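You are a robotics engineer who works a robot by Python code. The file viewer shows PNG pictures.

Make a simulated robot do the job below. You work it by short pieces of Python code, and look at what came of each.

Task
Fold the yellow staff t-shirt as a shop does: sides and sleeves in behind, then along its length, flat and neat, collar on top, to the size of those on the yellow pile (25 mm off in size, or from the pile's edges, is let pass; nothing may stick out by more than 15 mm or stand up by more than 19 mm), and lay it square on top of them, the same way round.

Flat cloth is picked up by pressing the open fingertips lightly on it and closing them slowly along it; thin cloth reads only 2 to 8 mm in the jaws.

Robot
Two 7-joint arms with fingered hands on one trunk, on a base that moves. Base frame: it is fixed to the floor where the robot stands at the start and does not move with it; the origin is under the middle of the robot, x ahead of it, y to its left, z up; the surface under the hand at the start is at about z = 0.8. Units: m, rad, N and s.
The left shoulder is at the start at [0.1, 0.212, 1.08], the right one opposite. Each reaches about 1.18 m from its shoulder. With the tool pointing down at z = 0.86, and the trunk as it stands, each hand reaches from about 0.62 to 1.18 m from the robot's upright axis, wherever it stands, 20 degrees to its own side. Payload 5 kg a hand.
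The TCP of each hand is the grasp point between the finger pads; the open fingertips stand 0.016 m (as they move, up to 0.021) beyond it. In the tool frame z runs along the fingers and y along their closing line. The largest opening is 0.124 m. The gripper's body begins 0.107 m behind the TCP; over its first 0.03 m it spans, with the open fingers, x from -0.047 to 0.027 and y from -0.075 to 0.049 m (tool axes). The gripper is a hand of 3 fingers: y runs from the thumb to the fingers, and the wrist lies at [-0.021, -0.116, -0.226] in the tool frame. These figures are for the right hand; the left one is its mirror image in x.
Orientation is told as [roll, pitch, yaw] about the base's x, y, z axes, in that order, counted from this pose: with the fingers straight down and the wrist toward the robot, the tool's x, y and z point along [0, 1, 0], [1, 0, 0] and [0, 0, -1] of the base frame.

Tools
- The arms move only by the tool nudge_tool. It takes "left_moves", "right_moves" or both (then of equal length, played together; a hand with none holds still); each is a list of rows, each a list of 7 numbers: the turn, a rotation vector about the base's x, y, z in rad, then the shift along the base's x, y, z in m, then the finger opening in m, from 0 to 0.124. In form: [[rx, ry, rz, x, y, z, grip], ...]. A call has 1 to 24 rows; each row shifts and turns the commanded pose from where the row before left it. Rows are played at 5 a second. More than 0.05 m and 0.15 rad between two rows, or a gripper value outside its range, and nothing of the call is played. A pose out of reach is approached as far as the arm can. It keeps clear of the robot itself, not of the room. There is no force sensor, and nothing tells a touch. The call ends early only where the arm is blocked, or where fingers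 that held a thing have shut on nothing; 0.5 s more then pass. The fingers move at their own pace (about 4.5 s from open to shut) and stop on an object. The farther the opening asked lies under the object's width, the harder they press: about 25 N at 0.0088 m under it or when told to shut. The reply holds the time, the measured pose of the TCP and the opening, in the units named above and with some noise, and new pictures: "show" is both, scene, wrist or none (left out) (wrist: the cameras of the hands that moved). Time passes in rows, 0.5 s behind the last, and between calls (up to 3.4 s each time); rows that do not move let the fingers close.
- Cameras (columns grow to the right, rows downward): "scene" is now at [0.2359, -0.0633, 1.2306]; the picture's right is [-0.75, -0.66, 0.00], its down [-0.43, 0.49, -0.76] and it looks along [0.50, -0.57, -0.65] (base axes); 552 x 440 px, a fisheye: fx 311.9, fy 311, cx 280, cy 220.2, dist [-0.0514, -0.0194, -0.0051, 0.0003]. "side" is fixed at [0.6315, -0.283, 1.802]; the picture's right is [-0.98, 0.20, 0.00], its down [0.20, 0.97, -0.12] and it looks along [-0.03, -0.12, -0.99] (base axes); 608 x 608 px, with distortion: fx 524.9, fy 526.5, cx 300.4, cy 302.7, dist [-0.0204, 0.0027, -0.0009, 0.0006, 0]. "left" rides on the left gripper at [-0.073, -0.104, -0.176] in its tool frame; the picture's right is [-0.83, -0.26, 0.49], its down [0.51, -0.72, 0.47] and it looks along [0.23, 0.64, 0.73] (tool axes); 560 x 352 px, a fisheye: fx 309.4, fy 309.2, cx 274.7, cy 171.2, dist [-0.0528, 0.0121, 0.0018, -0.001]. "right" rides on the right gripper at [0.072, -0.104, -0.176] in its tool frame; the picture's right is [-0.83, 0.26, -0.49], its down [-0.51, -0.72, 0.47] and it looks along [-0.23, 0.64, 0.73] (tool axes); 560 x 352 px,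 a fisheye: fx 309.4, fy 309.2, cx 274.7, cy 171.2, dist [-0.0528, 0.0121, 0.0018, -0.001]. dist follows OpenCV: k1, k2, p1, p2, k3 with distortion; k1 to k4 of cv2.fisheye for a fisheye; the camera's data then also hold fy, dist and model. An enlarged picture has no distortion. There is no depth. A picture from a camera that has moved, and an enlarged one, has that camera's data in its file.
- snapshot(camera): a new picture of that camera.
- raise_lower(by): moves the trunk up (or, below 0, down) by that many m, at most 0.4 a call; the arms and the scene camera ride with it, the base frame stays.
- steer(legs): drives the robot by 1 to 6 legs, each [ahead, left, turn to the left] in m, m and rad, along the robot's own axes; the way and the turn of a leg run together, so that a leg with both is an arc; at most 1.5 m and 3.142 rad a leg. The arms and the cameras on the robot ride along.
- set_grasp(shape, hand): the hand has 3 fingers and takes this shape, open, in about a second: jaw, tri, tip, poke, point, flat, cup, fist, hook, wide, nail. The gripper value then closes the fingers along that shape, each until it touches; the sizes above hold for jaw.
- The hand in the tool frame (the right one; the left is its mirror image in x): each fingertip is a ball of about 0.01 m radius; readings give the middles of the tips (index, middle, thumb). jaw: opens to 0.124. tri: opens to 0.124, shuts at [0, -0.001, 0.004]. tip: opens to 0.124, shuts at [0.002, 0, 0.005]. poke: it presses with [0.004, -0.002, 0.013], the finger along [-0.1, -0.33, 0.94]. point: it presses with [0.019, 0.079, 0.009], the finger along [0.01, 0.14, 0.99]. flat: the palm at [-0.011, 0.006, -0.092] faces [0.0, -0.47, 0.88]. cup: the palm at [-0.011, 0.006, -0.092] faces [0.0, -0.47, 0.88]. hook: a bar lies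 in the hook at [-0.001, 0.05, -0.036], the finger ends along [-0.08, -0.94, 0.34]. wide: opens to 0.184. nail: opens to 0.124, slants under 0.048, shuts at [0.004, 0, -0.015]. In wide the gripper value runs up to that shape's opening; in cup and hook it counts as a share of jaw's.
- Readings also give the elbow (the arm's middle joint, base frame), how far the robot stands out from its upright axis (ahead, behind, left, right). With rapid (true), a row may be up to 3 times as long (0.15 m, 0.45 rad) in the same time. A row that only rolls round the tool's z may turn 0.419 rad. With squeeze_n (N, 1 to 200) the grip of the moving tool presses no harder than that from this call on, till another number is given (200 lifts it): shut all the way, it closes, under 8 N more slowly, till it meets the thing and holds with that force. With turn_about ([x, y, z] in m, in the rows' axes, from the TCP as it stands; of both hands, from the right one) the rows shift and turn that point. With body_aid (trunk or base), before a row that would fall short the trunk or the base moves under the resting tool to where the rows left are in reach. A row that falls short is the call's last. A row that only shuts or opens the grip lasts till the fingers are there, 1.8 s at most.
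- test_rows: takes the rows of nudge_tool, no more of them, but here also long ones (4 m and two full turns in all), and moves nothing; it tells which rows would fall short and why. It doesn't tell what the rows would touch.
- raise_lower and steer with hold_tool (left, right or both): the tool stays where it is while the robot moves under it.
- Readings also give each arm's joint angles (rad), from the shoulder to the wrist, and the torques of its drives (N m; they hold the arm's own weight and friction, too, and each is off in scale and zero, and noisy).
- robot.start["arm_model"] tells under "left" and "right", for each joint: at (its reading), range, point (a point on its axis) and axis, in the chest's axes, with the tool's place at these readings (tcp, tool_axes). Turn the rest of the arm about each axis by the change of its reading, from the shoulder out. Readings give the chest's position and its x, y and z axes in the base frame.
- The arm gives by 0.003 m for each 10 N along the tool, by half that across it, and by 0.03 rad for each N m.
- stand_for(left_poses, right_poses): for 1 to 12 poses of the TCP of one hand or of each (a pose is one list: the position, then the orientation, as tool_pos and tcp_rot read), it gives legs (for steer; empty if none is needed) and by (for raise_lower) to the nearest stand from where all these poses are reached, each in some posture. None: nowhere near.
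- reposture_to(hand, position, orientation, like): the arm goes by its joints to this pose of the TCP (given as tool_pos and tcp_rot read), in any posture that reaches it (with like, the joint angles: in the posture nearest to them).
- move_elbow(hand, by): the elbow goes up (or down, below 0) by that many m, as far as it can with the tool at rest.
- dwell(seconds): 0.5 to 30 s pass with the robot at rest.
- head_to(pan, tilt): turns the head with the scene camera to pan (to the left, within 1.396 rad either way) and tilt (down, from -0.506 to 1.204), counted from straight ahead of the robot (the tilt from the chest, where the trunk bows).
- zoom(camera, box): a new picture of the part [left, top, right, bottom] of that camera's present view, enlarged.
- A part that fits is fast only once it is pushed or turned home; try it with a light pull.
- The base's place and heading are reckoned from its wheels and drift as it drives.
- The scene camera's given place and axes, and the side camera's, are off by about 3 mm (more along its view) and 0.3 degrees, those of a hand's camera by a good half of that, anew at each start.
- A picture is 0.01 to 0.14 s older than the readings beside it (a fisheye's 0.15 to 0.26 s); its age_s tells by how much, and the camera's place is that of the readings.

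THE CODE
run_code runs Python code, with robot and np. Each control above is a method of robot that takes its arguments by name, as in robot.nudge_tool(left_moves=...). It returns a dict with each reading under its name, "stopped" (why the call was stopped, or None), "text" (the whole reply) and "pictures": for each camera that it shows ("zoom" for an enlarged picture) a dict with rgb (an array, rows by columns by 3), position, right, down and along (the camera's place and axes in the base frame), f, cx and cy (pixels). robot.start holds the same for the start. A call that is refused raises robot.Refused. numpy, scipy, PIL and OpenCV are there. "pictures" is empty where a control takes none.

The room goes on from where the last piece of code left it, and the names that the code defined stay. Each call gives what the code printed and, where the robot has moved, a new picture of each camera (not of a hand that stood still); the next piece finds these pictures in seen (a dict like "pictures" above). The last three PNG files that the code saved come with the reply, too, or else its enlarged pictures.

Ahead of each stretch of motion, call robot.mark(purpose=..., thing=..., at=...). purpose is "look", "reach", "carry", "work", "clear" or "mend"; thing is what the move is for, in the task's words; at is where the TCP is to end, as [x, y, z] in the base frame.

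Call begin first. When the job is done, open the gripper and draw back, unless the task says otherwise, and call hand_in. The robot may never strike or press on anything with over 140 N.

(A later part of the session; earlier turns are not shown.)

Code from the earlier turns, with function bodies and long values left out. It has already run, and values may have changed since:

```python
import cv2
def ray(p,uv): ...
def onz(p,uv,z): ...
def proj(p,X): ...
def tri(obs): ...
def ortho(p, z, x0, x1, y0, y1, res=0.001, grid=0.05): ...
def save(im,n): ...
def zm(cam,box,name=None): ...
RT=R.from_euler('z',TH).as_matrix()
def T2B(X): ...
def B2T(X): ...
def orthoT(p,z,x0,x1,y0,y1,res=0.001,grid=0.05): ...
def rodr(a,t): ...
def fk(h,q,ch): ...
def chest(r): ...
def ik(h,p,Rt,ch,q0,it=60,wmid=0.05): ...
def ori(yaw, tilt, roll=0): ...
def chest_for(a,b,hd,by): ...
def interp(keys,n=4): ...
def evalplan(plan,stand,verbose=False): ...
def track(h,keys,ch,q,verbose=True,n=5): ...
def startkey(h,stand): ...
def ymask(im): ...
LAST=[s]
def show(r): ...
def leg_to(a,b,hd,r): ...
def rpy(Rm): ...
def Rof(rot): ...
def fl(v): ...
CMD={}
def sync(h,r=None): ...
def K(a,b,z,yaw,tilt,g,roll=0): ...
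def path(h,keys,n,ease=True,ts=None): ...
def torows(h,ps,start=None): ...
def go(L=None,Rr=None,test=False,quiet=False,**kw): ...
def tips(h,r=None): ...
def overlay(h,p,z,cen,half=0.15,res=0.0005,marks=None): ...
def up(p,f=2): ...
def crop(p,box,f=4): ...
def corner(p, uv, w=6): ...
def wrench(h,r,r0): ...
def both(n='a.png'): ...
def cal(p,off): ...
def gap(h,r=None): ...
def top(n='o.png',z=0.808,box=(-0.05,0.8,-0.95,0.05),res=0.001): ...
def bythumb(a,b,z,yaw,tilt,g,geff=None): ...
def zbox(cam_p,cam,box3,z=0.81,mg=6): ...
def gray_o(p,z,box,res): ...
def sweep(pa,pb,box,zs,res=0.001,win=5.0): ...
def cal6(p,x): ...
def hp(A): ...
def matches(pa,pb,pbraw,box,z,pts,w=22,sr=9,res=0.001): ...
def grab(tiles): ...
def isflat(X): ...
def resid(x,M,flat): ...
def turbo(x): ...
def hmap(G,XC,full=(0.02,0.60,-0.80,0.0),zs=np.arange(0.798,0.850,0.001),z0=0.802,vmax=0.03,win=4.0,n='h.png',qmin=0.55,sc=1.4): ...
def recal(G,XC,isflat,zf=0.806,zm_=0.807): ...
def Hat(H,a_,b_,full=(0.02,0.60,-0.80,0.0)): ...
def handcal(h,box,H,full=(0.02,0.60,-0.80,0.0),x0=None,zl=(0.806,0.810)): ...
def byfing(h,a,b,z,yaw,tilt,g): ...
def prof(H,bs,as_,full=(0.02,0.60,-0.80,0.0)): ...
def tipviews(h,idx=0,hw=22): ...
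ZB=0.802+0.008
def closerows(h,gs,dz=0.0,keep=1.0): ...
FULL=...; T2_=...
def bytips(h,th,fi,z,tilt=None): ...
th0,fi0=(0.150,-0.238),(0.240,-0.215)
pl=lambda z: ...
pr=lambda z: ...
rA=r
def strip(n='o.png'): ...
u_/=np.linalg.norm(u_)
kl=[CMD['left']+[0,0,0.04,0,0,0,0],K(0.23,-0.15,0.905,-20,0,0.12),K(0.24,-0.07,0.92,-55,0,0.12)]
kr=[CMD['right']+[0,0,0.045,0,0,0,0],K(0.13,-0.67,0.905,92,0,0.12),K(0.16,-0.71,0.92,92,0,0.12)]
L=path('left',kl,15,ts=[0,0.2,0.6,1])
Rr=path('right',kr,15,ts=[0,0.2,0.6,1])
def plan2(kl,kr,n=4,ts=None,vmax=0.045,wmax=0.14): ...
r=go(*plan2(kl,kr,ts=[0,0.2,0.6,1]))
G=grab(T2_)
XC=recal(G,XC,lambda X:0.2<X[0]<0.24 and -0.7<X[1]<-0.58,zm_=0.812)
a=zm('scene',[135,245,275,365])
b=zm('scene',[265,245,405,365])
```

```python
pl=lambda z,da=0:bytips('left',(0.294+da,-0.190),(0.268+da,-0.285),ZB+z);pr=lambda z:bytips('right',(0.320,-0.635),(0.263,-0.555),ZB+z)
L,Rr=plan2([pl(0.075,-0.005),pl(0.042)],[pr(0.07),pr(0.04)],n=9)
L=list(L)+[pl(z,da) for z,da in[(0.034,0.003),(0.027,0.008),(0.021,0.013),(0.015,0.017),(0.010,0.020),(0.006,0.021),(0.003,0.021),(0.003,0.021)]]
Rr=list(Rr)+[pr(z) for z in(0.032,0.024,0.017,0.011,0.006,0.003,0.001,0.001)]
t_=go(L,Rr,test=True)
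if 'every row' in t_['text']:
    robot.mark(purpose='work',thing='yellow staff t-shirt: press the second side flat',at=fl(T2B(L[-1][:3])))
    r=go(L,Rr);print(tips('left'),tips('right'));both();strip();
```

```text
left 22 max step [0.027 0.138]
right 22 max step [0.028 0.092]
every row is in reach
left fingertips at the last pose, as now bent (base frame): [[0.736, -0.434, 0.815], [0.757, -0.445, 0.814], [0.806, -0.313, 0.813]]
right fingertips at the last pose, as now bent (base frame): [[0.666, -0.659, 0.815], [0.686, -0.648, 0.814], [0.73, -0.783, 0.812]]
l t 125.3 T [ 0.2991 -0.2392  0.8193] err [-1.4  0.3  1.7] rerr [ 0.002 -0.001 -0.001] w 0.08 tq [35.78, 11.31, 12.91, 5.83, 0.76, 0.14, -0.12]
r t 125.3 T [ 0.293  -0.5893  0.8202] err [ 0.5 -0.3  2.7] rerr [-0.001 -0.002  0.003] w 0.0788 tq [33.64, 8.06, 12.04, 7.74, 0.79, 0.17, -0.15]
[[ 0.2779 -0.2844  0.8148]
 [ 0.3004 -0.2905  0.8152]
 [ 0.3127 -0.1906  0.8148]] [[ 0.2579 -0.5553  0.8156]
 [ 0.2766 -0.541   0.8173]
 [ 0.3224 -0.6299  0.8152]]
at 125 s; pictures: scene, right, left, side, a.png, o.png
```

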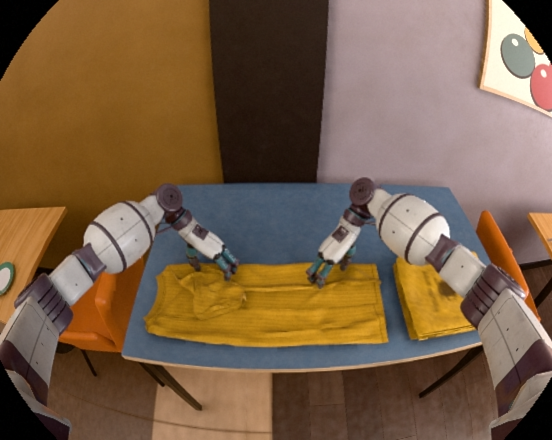

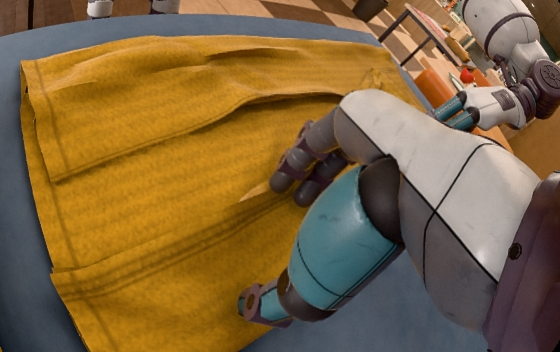

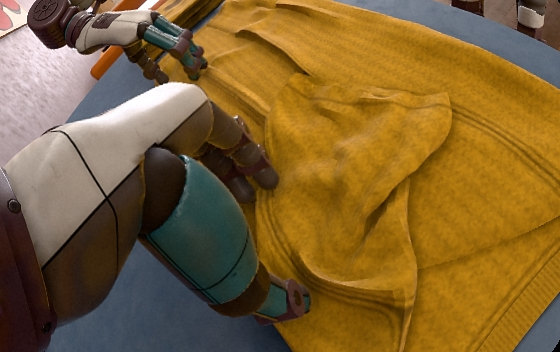

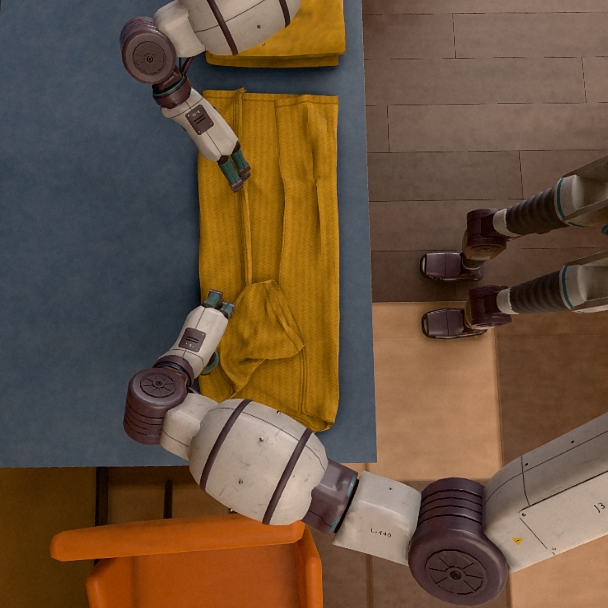

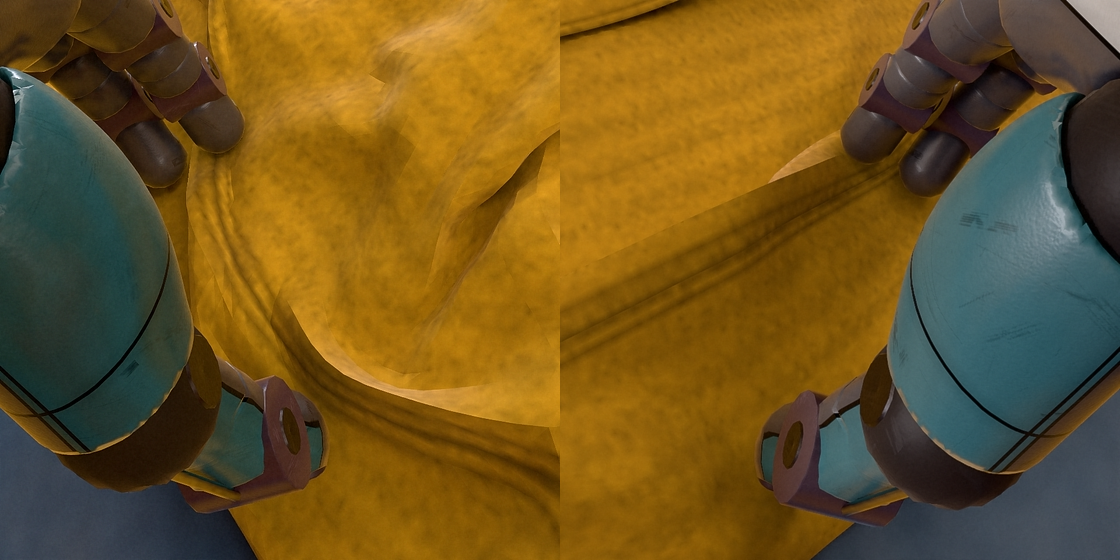

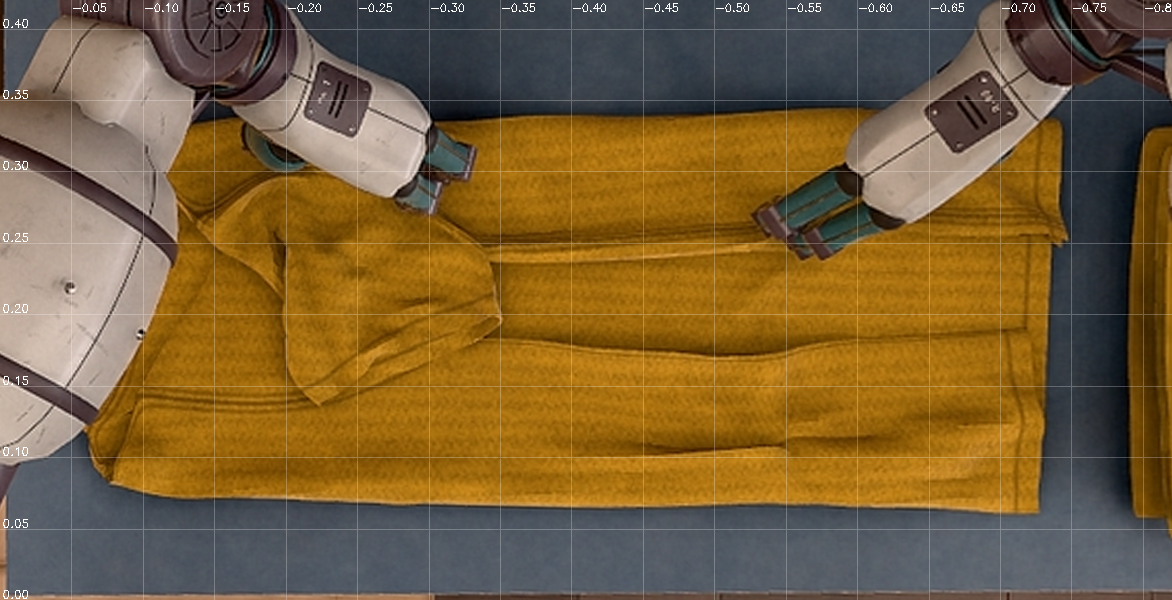

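```python
r=LAST[0];ch=chest(r);print(B2T(ch[0]))
def shiftch(ch,da,db): return (ch[0]+RT@np.array([da,db,0]),ch[1])
def seq3(a_,yaw): 
    sg=1 if yaw<0 else -1
    return [[a_,-0.71,0.82,yaw,0],[a_,-0.41,1.12,yaw,10*sg],[a_,-0.10,0.84,yaw,30*sg],[a_,-0.04,0.90,yaw,15*sg]]
def seq4(a_,yaw):
    sg=1 if yaw<0 else -1
    return [[a_,-0.39,0.82,yaw,0],[a_,-0.6,1.2,yaw,0],[a_-0.02,-1.17,1.23,yaw,0],[a_-0.02,-0.81,0.88,yaw,35*sg],[a_-0.02,-0.74,0.88,yaw,25*sg]]
for name,(al,ar) in {'left far':(0.31,0.09),'left near':(0.09,0.31)}.items():
    print('==',name)
    for h,a_,yaw in(('left',al,-90),('right',ar,90)):
        k0=list(CMD[h][:5]);k0[2]+=0.1
        o,q=track(h,[k0]+seq3(a_,yaw),ch,r[h+'_joint angles'])
        k=seq3(a_,yaw)[-1];k[1]-=0.34
        o,q=track(h,[k]+seq4(a_,yaw),shiftch(ch,0,-0.34),q)
```

```text
[-0.3949 -0.425   1.3695]
== left far
l [   0.3005   -0.2395    0.9176 -105.3061    1.338 ] e0.000 [ 1.11  0.69 -0.98  1.34  1.72 -1.43 -1.36] mg 0.57 elb [-0.05  0.06  1.15]
l [  0.31  -0.71   0.82 -90.     0.  ] e0.000 [ 1.17 -0.05 -1.22  0.88  1.37 -1.   -0.86] mg 0.35 elb [ 0.03 -0.28  1.11]
l [  0.31  -0.41   1.12 -90.    10.  ] e0.000 [ 1.29  0.59 -0.95  1.55  1.73 -1.28 -0.77] mg 0.73 elb [0.01 0.02 1.2 ]
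l [  0.31  -0.1    0.84 -90.    30.  ] e0.000 [ 0.87  0.65 -0.56  0.85  2.01 -1.56 -1.77] mg 0.45 elb [-0.1   0.06  1.08]
l [  0.31  -0.04   0.9  -90.    15.  ] e0.000 [ 0.92  0.79 -0.62  1.05  1.87 -1.53 -1.59] mg 0.47 elb [-0.11  0.11  1.13]
l [  0.31  -0.38   0.9  -90.    15.  ] e0.000 [ 0.93  0.79 -0.63  1.05  1.88 -1.53 -1.59] mg 0.48 elb [-0.11 -0.23  1.13]
l [  0.31  -0.39   0.82 -90.     0.  ] e0.000 [ 0.94  0.78 -0.81  1.1   1.69 -1.37 -1.53] mg 0.64 elb [-0.1  -0.24  1.12]
l [  0.31  -0.6    1.2  -90.     0.  ] e0.000 [ 1.45  0.76 -0.98  1.54  1.82 -1.5  -0.81] mg 0.51 elb [-0.01 -0.25  1.28]
l [  0.29  -1.17   1.23 -90.     0.  ] e0.000 [ 1.72 -0.19 -1.26  0.94  1.64 -1.22 -0.48] mg 0.21 elb [ 0.09 -0.68  1.36]
l [  0.29  -0.81   0.88 -90.    35.  ] e0.000 [ 0.83  0.43 -0.78  1.3   1.93 -1.06 -1.39] mg 0.83 elb [-0.08 -0.38  1.03]
l [  0.29  -0.74   0.88 -90.    25.  ] e0.000 [ 0.81  0.48 -0.68  1.36  1.73 -1.19 -1.26] mg 0.82 elb [-0.09 -0.36  1.03]
r [  0.2925  -0.589    0.9175 125.4699   1.3416] e0.000 [ 1.21  0.58 -1.1   1.24  1.77 -1.61 -1.64] mg 0.40 elb [-0.01 -0.88  1.16]
r [ 0.09 -0.71  0.82 90.    0.  ] e0.000 [ 0.75  1.13 -1.03  1.84  1.7  -0.97 -1.19] mg 0.67 elb [-0.24 -1.06  1.18]
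r [  0.09  -0.41   1.12  90.   -10.  ] e0.000 [ 1.41  0.64 -1.2   2.12  1.5  -1.39 -0.16] mg 0.39 elb [ 0.01 -0.9   1.24]
r [  0.09  -0.1    0.84  90.   -30.  ] e0.000 [ 1.3  -0.18 -1.65  1.27  1.16 -1.33 -0.09] mg 0.22 elb [ 0.04 -0.52  1.16]
r [  0.09  -0.04   0.9   90.   -15.  ] e0.000 [ 1.28 -0.16 -1.52  1.35  1.12 -1.21 -0.1 ] mg 0.24 elb [ 0.04 -0.53  1.16]
r [  0.09  -0.38   0.9   90.   -15.  ] e0.000 [ 1.28 -0.16 -1.52  1.35  1.13 -1.21 -0.09] mg 0.24 elb [ 0.04 -0.87  1.16]
r [ 0.09 -0.39  0.82 90.    0.  ] e0.000 [ 1.07 -0.03 -1.45  1.4   1.03 -0.94 -0.25] mg 0.38 elb [-0.   -0.93  1.07]
r [ 0.09 -0.6   1.2  90.    0.  ] e0.000 [ 1.53  0.39 -1.19  2.    1.51 -1.27 -0.02] mg 0.51 elb [ 0.07 -1.13  1.28]
r [ 0.07 -1.17  1.23 90.    0.  ] e0.000 [ 1.32  1.48 -0.91  1.97  2.19 -1.48 -1.05] mg 0.53 elb [-0.31 -1.45  1.36]
r [  0.07  -0.81   0.88  90.   -35.  ] e0.000 [ 1.29  0.56 -1.58  1.99  1.12 -1.47 -0.14] mg 0.52 elb [-0.   -1.21  1.18]
r [  0.07  -0.74   0.88  90.   -25.  ] e0.000 [ 1.29  0.51 -1.57  1.97  1.14 -1.31 -0.12] mg 0.55 elb [ 0.01 -1.18  1.17]
== left near
l [   0.3005   -0.2395    0.9176 -105.3061    1.338 ] e0.000 [ 1.11  0.69 -0.98  1.34  1.72 -1.43 -1.36] mg 0.57 elb [-0.05  0.06  1.15]
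l [  0.09  -0.71   0.82 -90.     0.  ] e0.000 [ 0.98  0.17 -1.33  1.6   0.99 -1.02 -0.3 ] mg 0.57 elb [-0.03 -0.17  1.04]
l [  0.09  -0.41   1.12 -90.    10.  ] e0.000 [ 1.15  0.85 -0.97  2.19  1.63 -1.12 -0.4 ] mg 0.33 elb [-0.08  0.12  1.19]
l [  0.09  -0.1    0.84 -90.    30.  ] e0.000 [ 0.28  1.01 -0.41  1.57  2.21 -1.26 -1.71] mg 0.65 elb [-0.31  0.18  1.1 ]
l [  0.09  -0.04   0.9  -90.    15.  ] e0.000 [ 0.22  1.07 -0.19  1.72  1.96 -1.35 -1.47] mg 0.66 elb [-0.32  0.2   1.13]
l [  0.09  -0.38   0.9  -90.    15.  ] e0.000 [ 0.22  1.07 -0.19  1.72  1.95 -1.35 -1.47] mg 0.65 elb [-0.32 -0.14  1.13]
l [  0.09  -0.39   0.82 -90.     0.  ] e0.000 [ 0.31  1.06 -0.42  1.75  1.66 -1.23 -1.35] mg 0.76 elb [-0.3  -0.14  1.13]
l [  0.09  -0.6    1.2  -90.     0.  ] e0.000 [ 1.14  1.   -0.68  2.17  1.82 -1.47 -0.49] mg 0.34 elb [-0.13 -0.17  1.23]
l [  0.07  -1.17   1.23 -90.     0.  ] e0.000 [ 1.69 -0.06 -1.33  1.61  1.45 -1.18  0.11] mg 0.34 elb [ 0.1  -0.62  1.35]
l [  0.07  -0.81   0.88 -90.    35.  ] e0.000 [ 0.72  0.8  -1.1   1.9   1.99 -0.61 -1.29] mg 0.61 elb [-0.17 -0.24  1.07]
l [  0.07  -0.74   0.88 -90.    25.  ] e0.000 [ 0.61  0.85 -0.91  1.97  1.74 -0.8  -1.07] mg 0.55 elb [-0.21 -0.21  1.07]
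r [  0.2925  -0.589    0.9175 125.4699   1.3416] e0.000 [ 1.21  0.58 -1.1   1.24  1.77 -1.61 -1.64] mg 0.40 elb [-0.01 -0.88  1.16]
r [ 0.31 -0.71  0.82 90.    0.  ] e0.000 [ 1.03  0.74 -1.03  1.2   1.74 -1.23 -1.4 ] mg 0.77 elb [-0.09 -0.94  1.13]
r [  0.31  -0.41   1.12  90.   -10.  ] e0.000 [ 1.52  0.45 -1.22  1.49  1.6  -1.4  -0.6 ] mg 0.61 elb [ 0.06 -0.82  1.27]
r [  0.31  -0.1    0.84  90.   -30.  ] e0.222 [ 1.4  -0.38 -1.43  0.05  1.35 -1.18 -1.05] mg 0.02 elb [ 0.03 -0.43  1.22]
r [  0.31  -0.04   0.9   90.   -15.  ] e1.343 [ 2.95 -0.38 -0.87  0.05  1.82 -1.99 -2.98] mg 0.02 elb [-0.24 -0.43  1.78]
r [  0.31  -0.38   0.9   90.   -15.  ] e1.315 [ 2.95 -0.38 -1.23  0.05  1.47 -1.97 -2.98] mg 0.02 elb [-0.23 -0.77  1.77]
r [ 0.31 -0.39  0.82 90.    0.  ] e1.391 [ 2.95 -0.38 -1.05  0.05  1.68 -1.99 -2.98] mg 0.02 elb [-0.23 -0.77  1.77]
r [ 0.31 -0.6   1.2  90.    0.  ] e1.093 [ 2.95 -0.38 -1.44  0.05  1.33 -1.93 -2.98] mg 0.02 elb [-0.22 -0.77  1.77]
r [ 0.29 -1.17  1.23 90.    0.  ] e0.874 [ 2.2  -0.38 -1.5   0.05  1.31 -1.7  -2.98] mg 0.02 elb [ 0.01 -0.77  1.55]
r [  0.29  -0.81   0.88  90.   -35.  ] e1.417 [ 2.95 -0.38 -1.44  0.05  1.39 -1.52 -2.98] mg 0.02 elb [-0.22 -0.77  1.77]
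r [  0.29  -0.74   0.88  90.   -25.  ] e1.400 [ 2.81 -0.38 -1.49  0.05  1.37 -1.32 -2.98] mg 0.02 elb [-0.17 -0.77  1.74]
at 125 s; pictures: none, as the robot has not moved
```

```python
g3=0.048
pl3=lambda z,b=-0.755:bytips('left',(0.308,b+g3+0.02),(0.308,b),ZB+z,tilt=-1.5)
pr3=lambda z,b=-0.738:bytips('right',(0.092,b),(0.092,b+g3+0.02),ZB+z,tilt=5.5)
kl=[CMD['left']+[0,0,0.045,0,0,0,0],K(0.305,-0.45,0.92,-95,0,0.06),K(0.306,-0.68,0.89,-90,-1,g3),pl3(0.036)]
kr=[CMD['right']+[0,0,0.045,0,0,0,0],K(0.20,-0.64,0.905,108,2,0.06),K(0.10,-0.69,0.885,91,4,g3),pr3(0.036)]
L,Rr=plan2(kl,kr,ts=[0,0.15,0.48,0.83,1])
t_=go(L,Rr,test=True)
if 'every row' in t_['text']:
    robot.mark(purpose='reach',thing='yellow staff t-shirt: both hem corners',at=fl(T2B(L[-1][:3])))
    r=go(L,Rr);print(tips('left'),tips('right'))
    save(np.hstack([overlay('left',robot.snapshot(camera='left')['pictures']['left'],0.809,(0.28,-0.70)),overlay('right',robot.snapshot(camera='right')['pictures']['right'],0.809,(0.12,-0.70))]),'a.png');strip()
    G=grab(T2_[:2]);H=hmap(G,XC,full=FULL,vmax=0.04,zs=np.arange(0.798,0.86,0.001),win=3.0)
```

```text
left 21 max step [0.045 0.039]
right 21 max step [0.023 0.064]
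every row is in reach
left fingertips at the last pose, as now bent (base frame): [[0.672, -0.898, 0.844], [0.695, -0.902, 0.844], [0.699, -0.802, 0.848]]
right fingertips at the last pose, as now bent (base frame): [[0.486, -0.738, 0.852], [0.509, -0.742, 0.852], [0.476, -0.836, 0.843]]
l t 130.2 T [ 0.3055 -0.7225  0.851 ] err [-1.   0.5  0.4] rerr [-0.     0.001  0.003] w 0.0488 tq [43.13, -7.78, 13.6, 8.15, 0.96, 0.83, -0.04]
r t 130.2 T [ 0.0934 -0.6982  0.8518] err [ 0.4 -0.2 -0.7] rerr [0.002 0.002 0.002] w 0.0495 tq [18.92, 24.85, 17.3, 8.43, 1.43, 0.64, -0.09]
[[ 0.2983 -0.7559  0.8455]
 [ 0.3202 -0.7552  0.8455]
 [ 0.3045 -0.6879  0.8482]] [[ 0.0849 -0.6635  0.8505]
 [ 0.1079 -0.6637  0.8501]
 [ 0.0929 -0.7326  0.8451]]
at 130 s; pictures: scene, right, left, side, a.png, o.png, h.png
```

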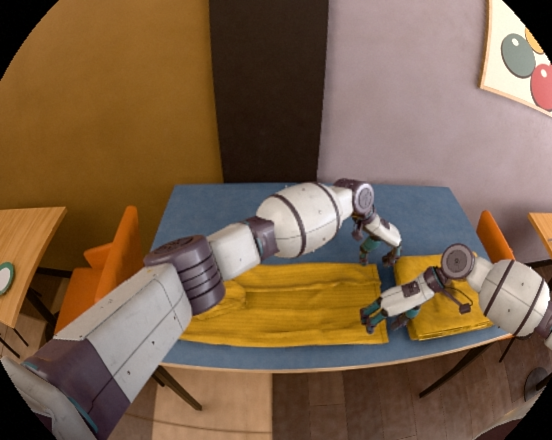

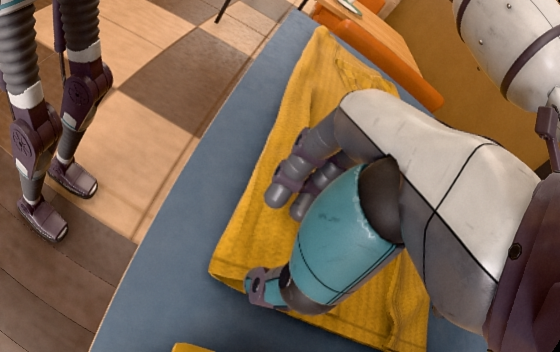

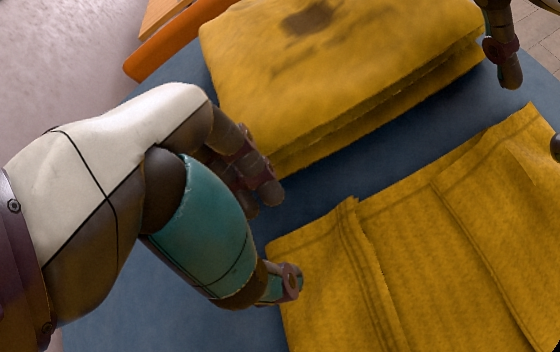

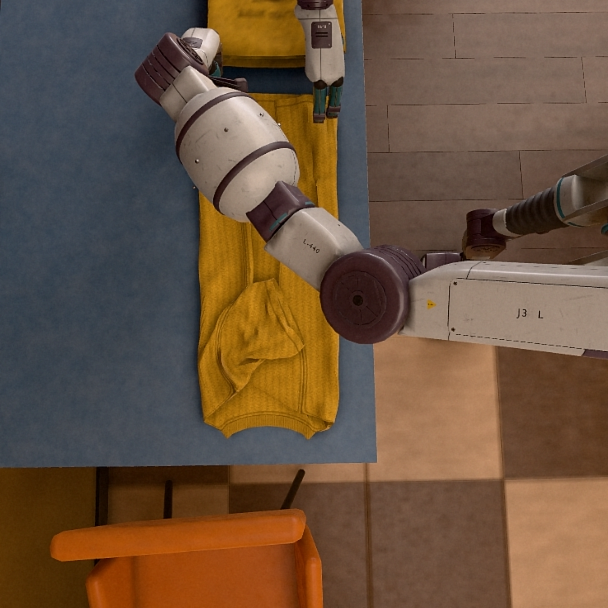

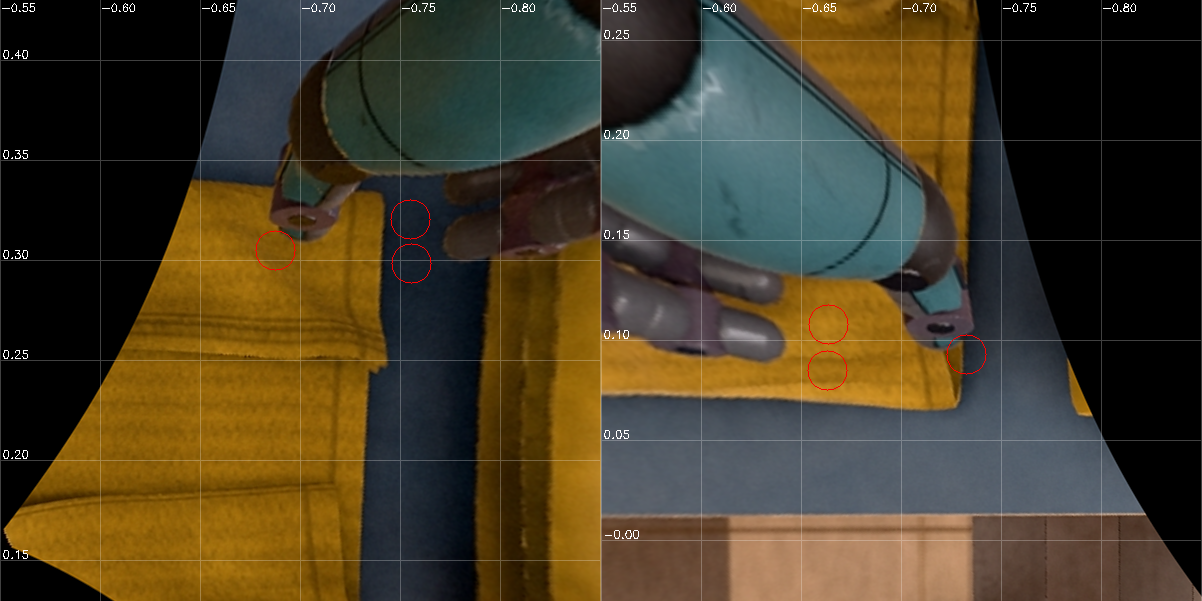

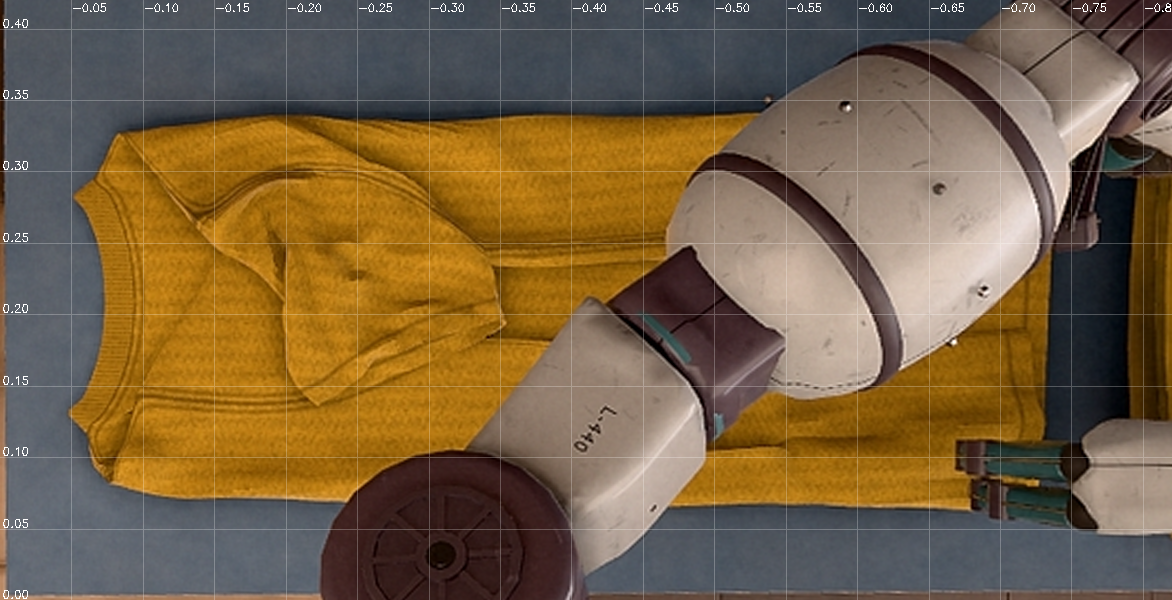

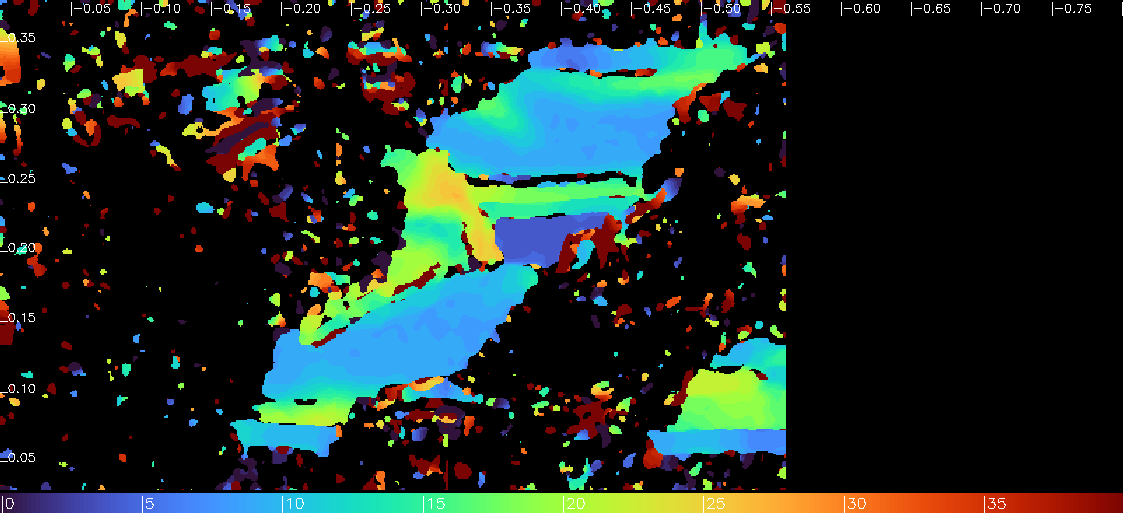

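```python
a=zm('right',[190,220,320,350]);b=zm('left',[430,60,560,190]);save(np.hstack([a['rgb'],b['rgb']]),'a.png')
c=zm('left',[250,160,390,300],'b.png')
```

```text
at 130 s; pictures: a.png, b.png
```

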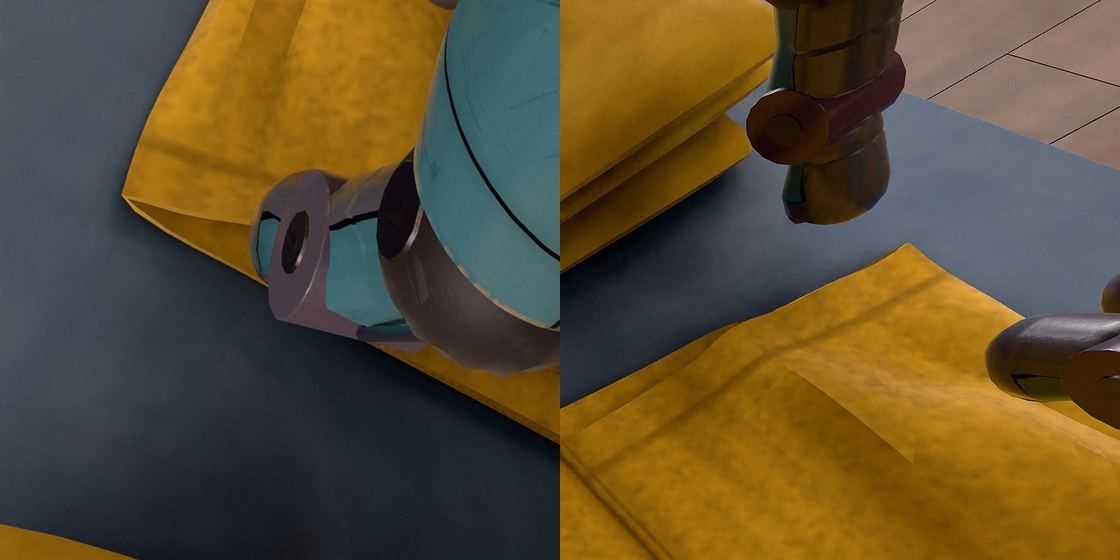

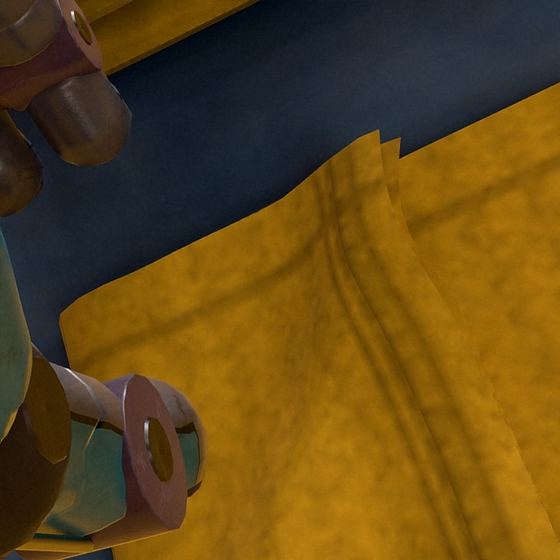

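```python
pr3=lambda z,b=-0.747:bytips('right',(0.107,b),(0.107,b+g3+0.02),ZB+z,tilt=5.5)
rA=LAST[0]
r=go([pl3(z) for z in(0.028,0.018,0.009,0.003,0.0)],[pr3(0.030)*0.5+CMD['right']*0.5]+[pr3(z) for z in(0.02,0.009,0.001,-0.003)])
print([np.round(wrench(h,r,rA),1) for h in('left','right')],r['left_fingertips'],r['right_fingertips'],tips('left'),tips('right'));both();
```

```text
l t 131.7 T [ 0.305  -0.7221  0.8174] err [-1.5  0.9  2.8] rerr [-0.005 -0.     0.004] w 0.0488 tq [38.22, -7.63, 9.73, 4.84, 0.71, 0.03, -0.07]
r t 131.7 T [ 0.1083 -0.7078  0.8187] err [ 0.3 -0.8  5.2] rerr [-0.009  0.002  0.   ] w 0.0491 tq [14.48, 22.75, 11.22, 5.71, 0.15, 0.48, -0.38]
[array([1.1, 0.1, 7.3]), array([-0.5, -1.6, 12.2])] [[-0.0073, 0.0335, 0.0046], [0.0154, 0.0341, 0.0043], [-0.0009, -0.0346, 0.0037]] [[0.0085, 0.0344, 0.0047], [-0.0145, 0.0341, 0.005], [0.0011, -0.0341, 0.0021]] [[ 0.2979 -0.7555  0.8121]
 [ 0.3206 -0.7561  0.8124]
 [ 0.304  -0.6875  0.8144]] [[ 0.0998 -0.6731  0.817 ]
 [ 0.1228 -0.6734  0.8167]
 [ 0.1072 -0.7416  0.8136]]
at 132 s; pictures: scene, right, left, side, a.png
```

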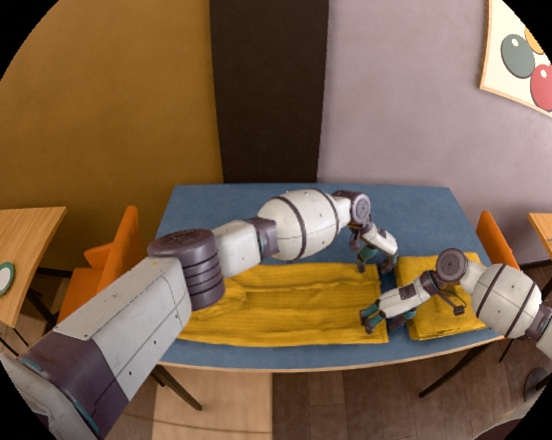

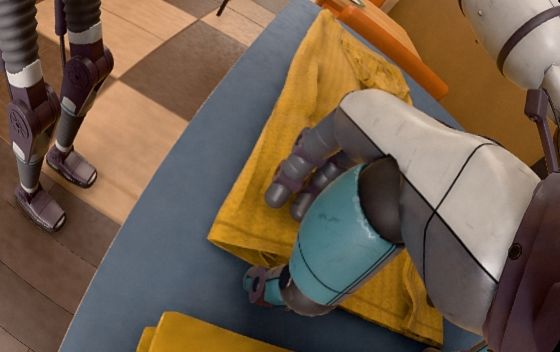

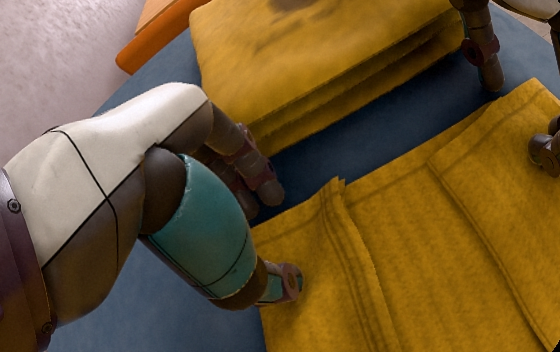

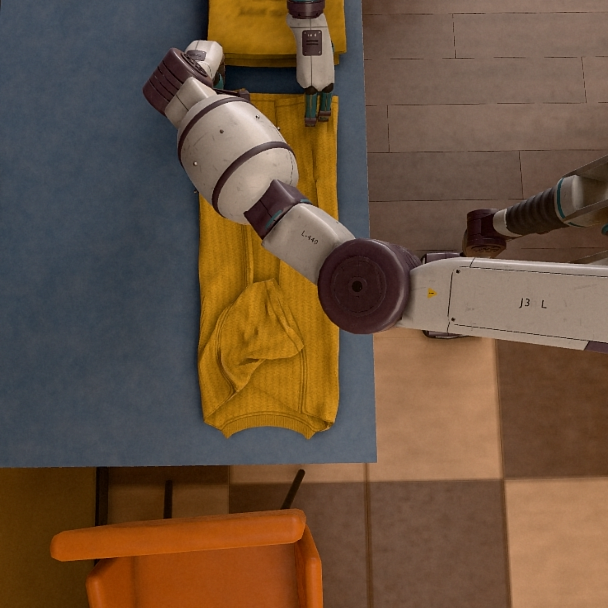

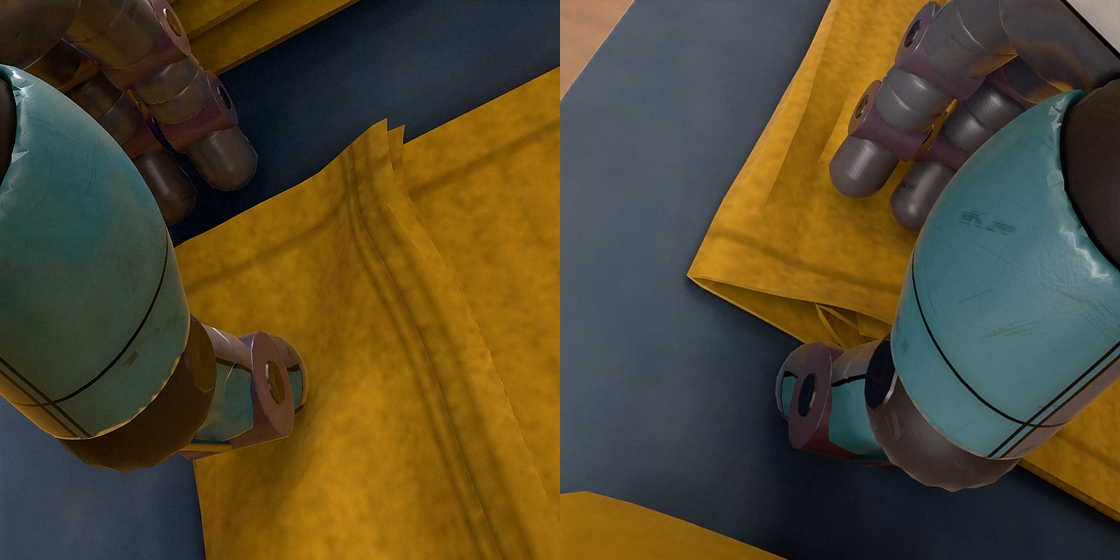

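```python
robot.mark(purpose='work',thing='yellow staff t-shirt: pinch both hem corners',at=fl(T2B(CMD['left'][:3])))
gs=np.linspace(0.044,0.020,7)
r=go(closerows('left',gs,0.0003),closerows('right',gs,0.003,keep=-1));print(r['left_fingertips'],r['right_fingertips']);both()
a=zm('left',[430,40,560,170]);b=zm('scene',[345,235,425,345]);save(np.hstack([a['rgb'],cv2.resize(b['rgb'],(560,560))]),'b.png')
```

```text
l t 133.7 T [ 0.3051 -0.7093  0.8169] err [-1.4 -0.3  2. ] rerr [-0.002  0.002  0.003] w 0.0172 tq [41.57, -5.02, 11.79, 3.76, 0.5, 0.25, -0.22]
r t 133.7 T [ 0.1089 -0.6927  0.817 ] err [0.9 0.3 0.5] rerr [0.004 0.    0.003] w 0.014 tq [19.34, 23.96, 15.94, 8.62, 1.22, 0.42, -0.06]
[[-0.0079, 0.015, 0.004], [0.0152, 0.0169, 0.0045], [-0.001, -0.0119, 0.0009]] [[0.0084, 0.0151, 0.0035], [-0.0144, 0.0168, 0.0044], [0.0006, -0.0129, 0.0026]]
at 134 s; pictures: scene, right, left, side, a.png, b.png
```

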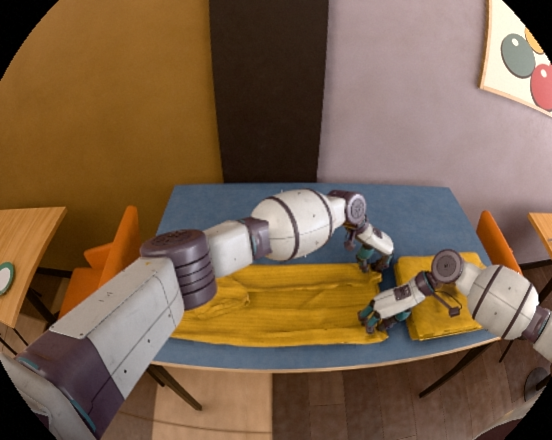

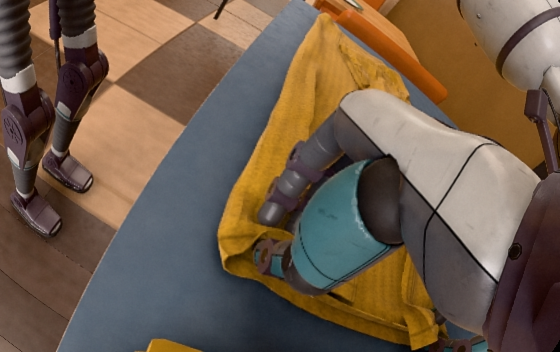

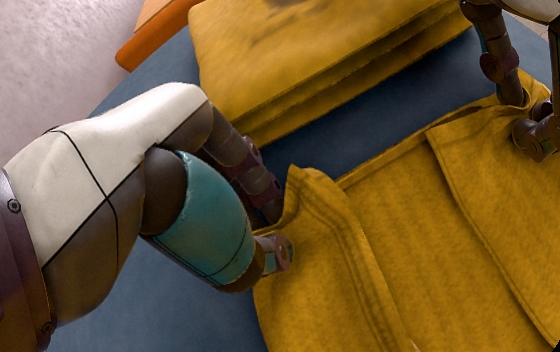

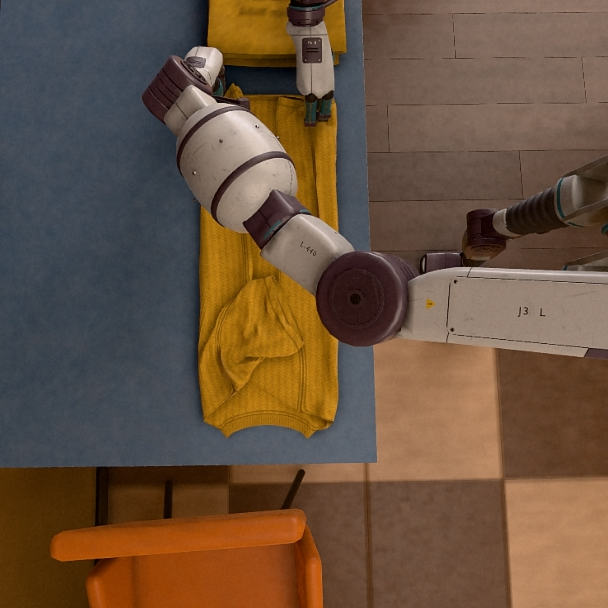

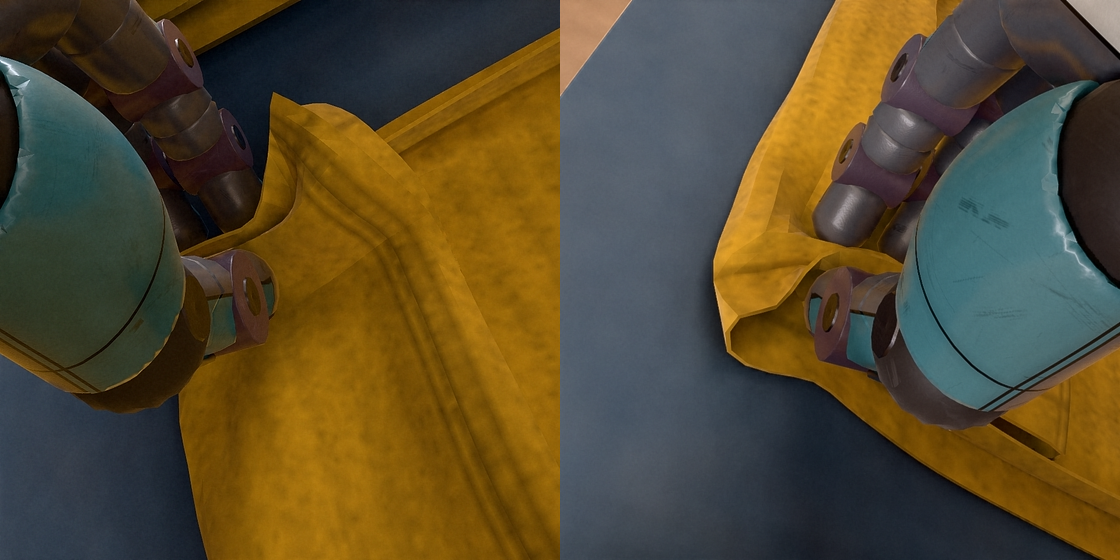

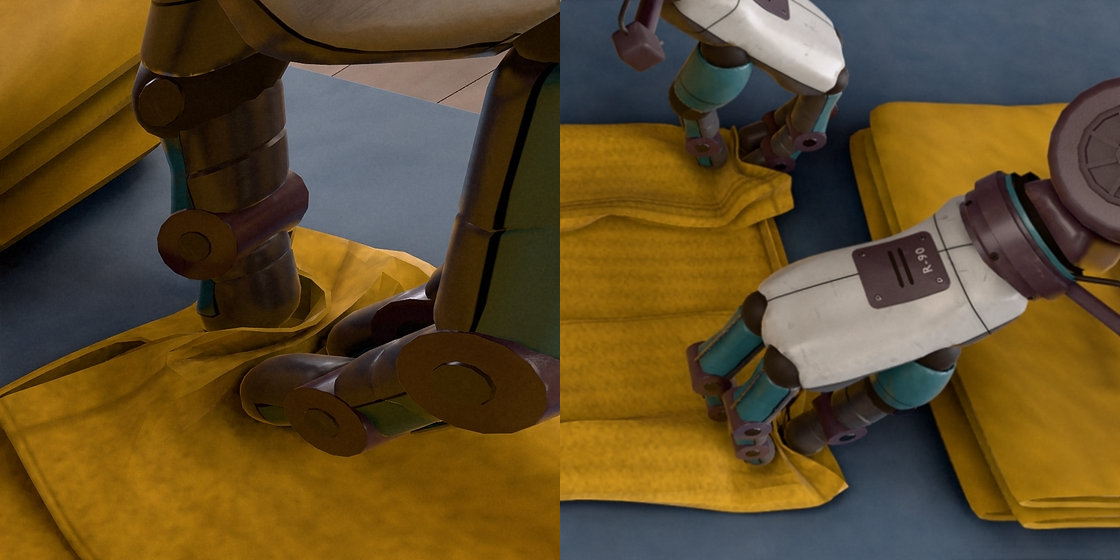

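```python
r=go(closerows('left',[0.015,0.010,0,0],[-0.0005,-0.001,-0.0015,-0.0015],0.5),closerows('right',[0.013,0.009,0,0],[-0.001,-0.002,-0.003,-0.003],-0.5));print(gap('left'),gap('right'),r['left_fingertips'],r['right_fingertips']);both('b.png')
if min(gap('left').max(),gap('right').max())>18.5:
    robot.mark(purpose='work',thing='yellow staff t-shirt: fold the hem up to the shoulders',at=fl(T2B([0.306,-0.10,0.84])))
    kl=[CMD['left']+[0,0.004,0.03,0,1,0,0],CMD['left']+[0,0.035,0.085,0,3,0,0]];kr=[CMD['right']+[0,0.003,0.03,0,-2,0,0],CMD['right']+[0,0.033,0.085,0,-6,0,0]]
    r=go(*plan2(kl,kr,n=7));print(gap('left'),gap('right'));both();c=zm('scene',[300,200,440,360],'c.png')
```

```text
l t 135.4 T [ 0.3047 -0.7054  0.8166] err [-1.8  0.1  3.2] rerr [-0.002  0.002  0.003] w 0.0097 tq [39.1, -4.46, 11.13, 3.73, 0.44, 0.3, -0.23]
r t 135.4 T [ 0.1084 -0.6893  0.8159] err [0.4 0.2 2.4] rerr [ 0.005 -0.004  0.002] w 0.0094 tq [17.07, 23.1, 14.73, 7.43, 0.87, 0.49, -0.16]
[24.7 26.1] [20.5 27.8] [[-0.0088, 0.0142, 0.0041], [0.0152, 0.0111, 0.0037], [-0.0012, -0.0091, 0.0014]] [[0.0083, 0.0109, 0.0028], [-0.0156, 0.0144, 0.0041], [0.0006, -0.008, 0.0014]]
l t 137.4 T [ 0.3059 -0.6704  0.8988] err [-0.6  0.1  0.4] rerr [ 0.003 -0.    -0.003] w 0.007 tq [45.04, -4.45, 16.87, 5.09, 1.04, 0.83, -0.12]
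r t 137.4 T [ 0.109  -0.6564  0.8985] err [ 1.   0.1 -0. ] rerr [ 0.009 -0.003 -0.001] w 0.0082 tq [21.16, 20.79, 17.73, 8.41, 1.38, 0.93, -0.13]
[23.1 26.7] [20.7 25.8]
at 138 s; pictures: scene, right, left, side, b.png, a.png, c.png
```

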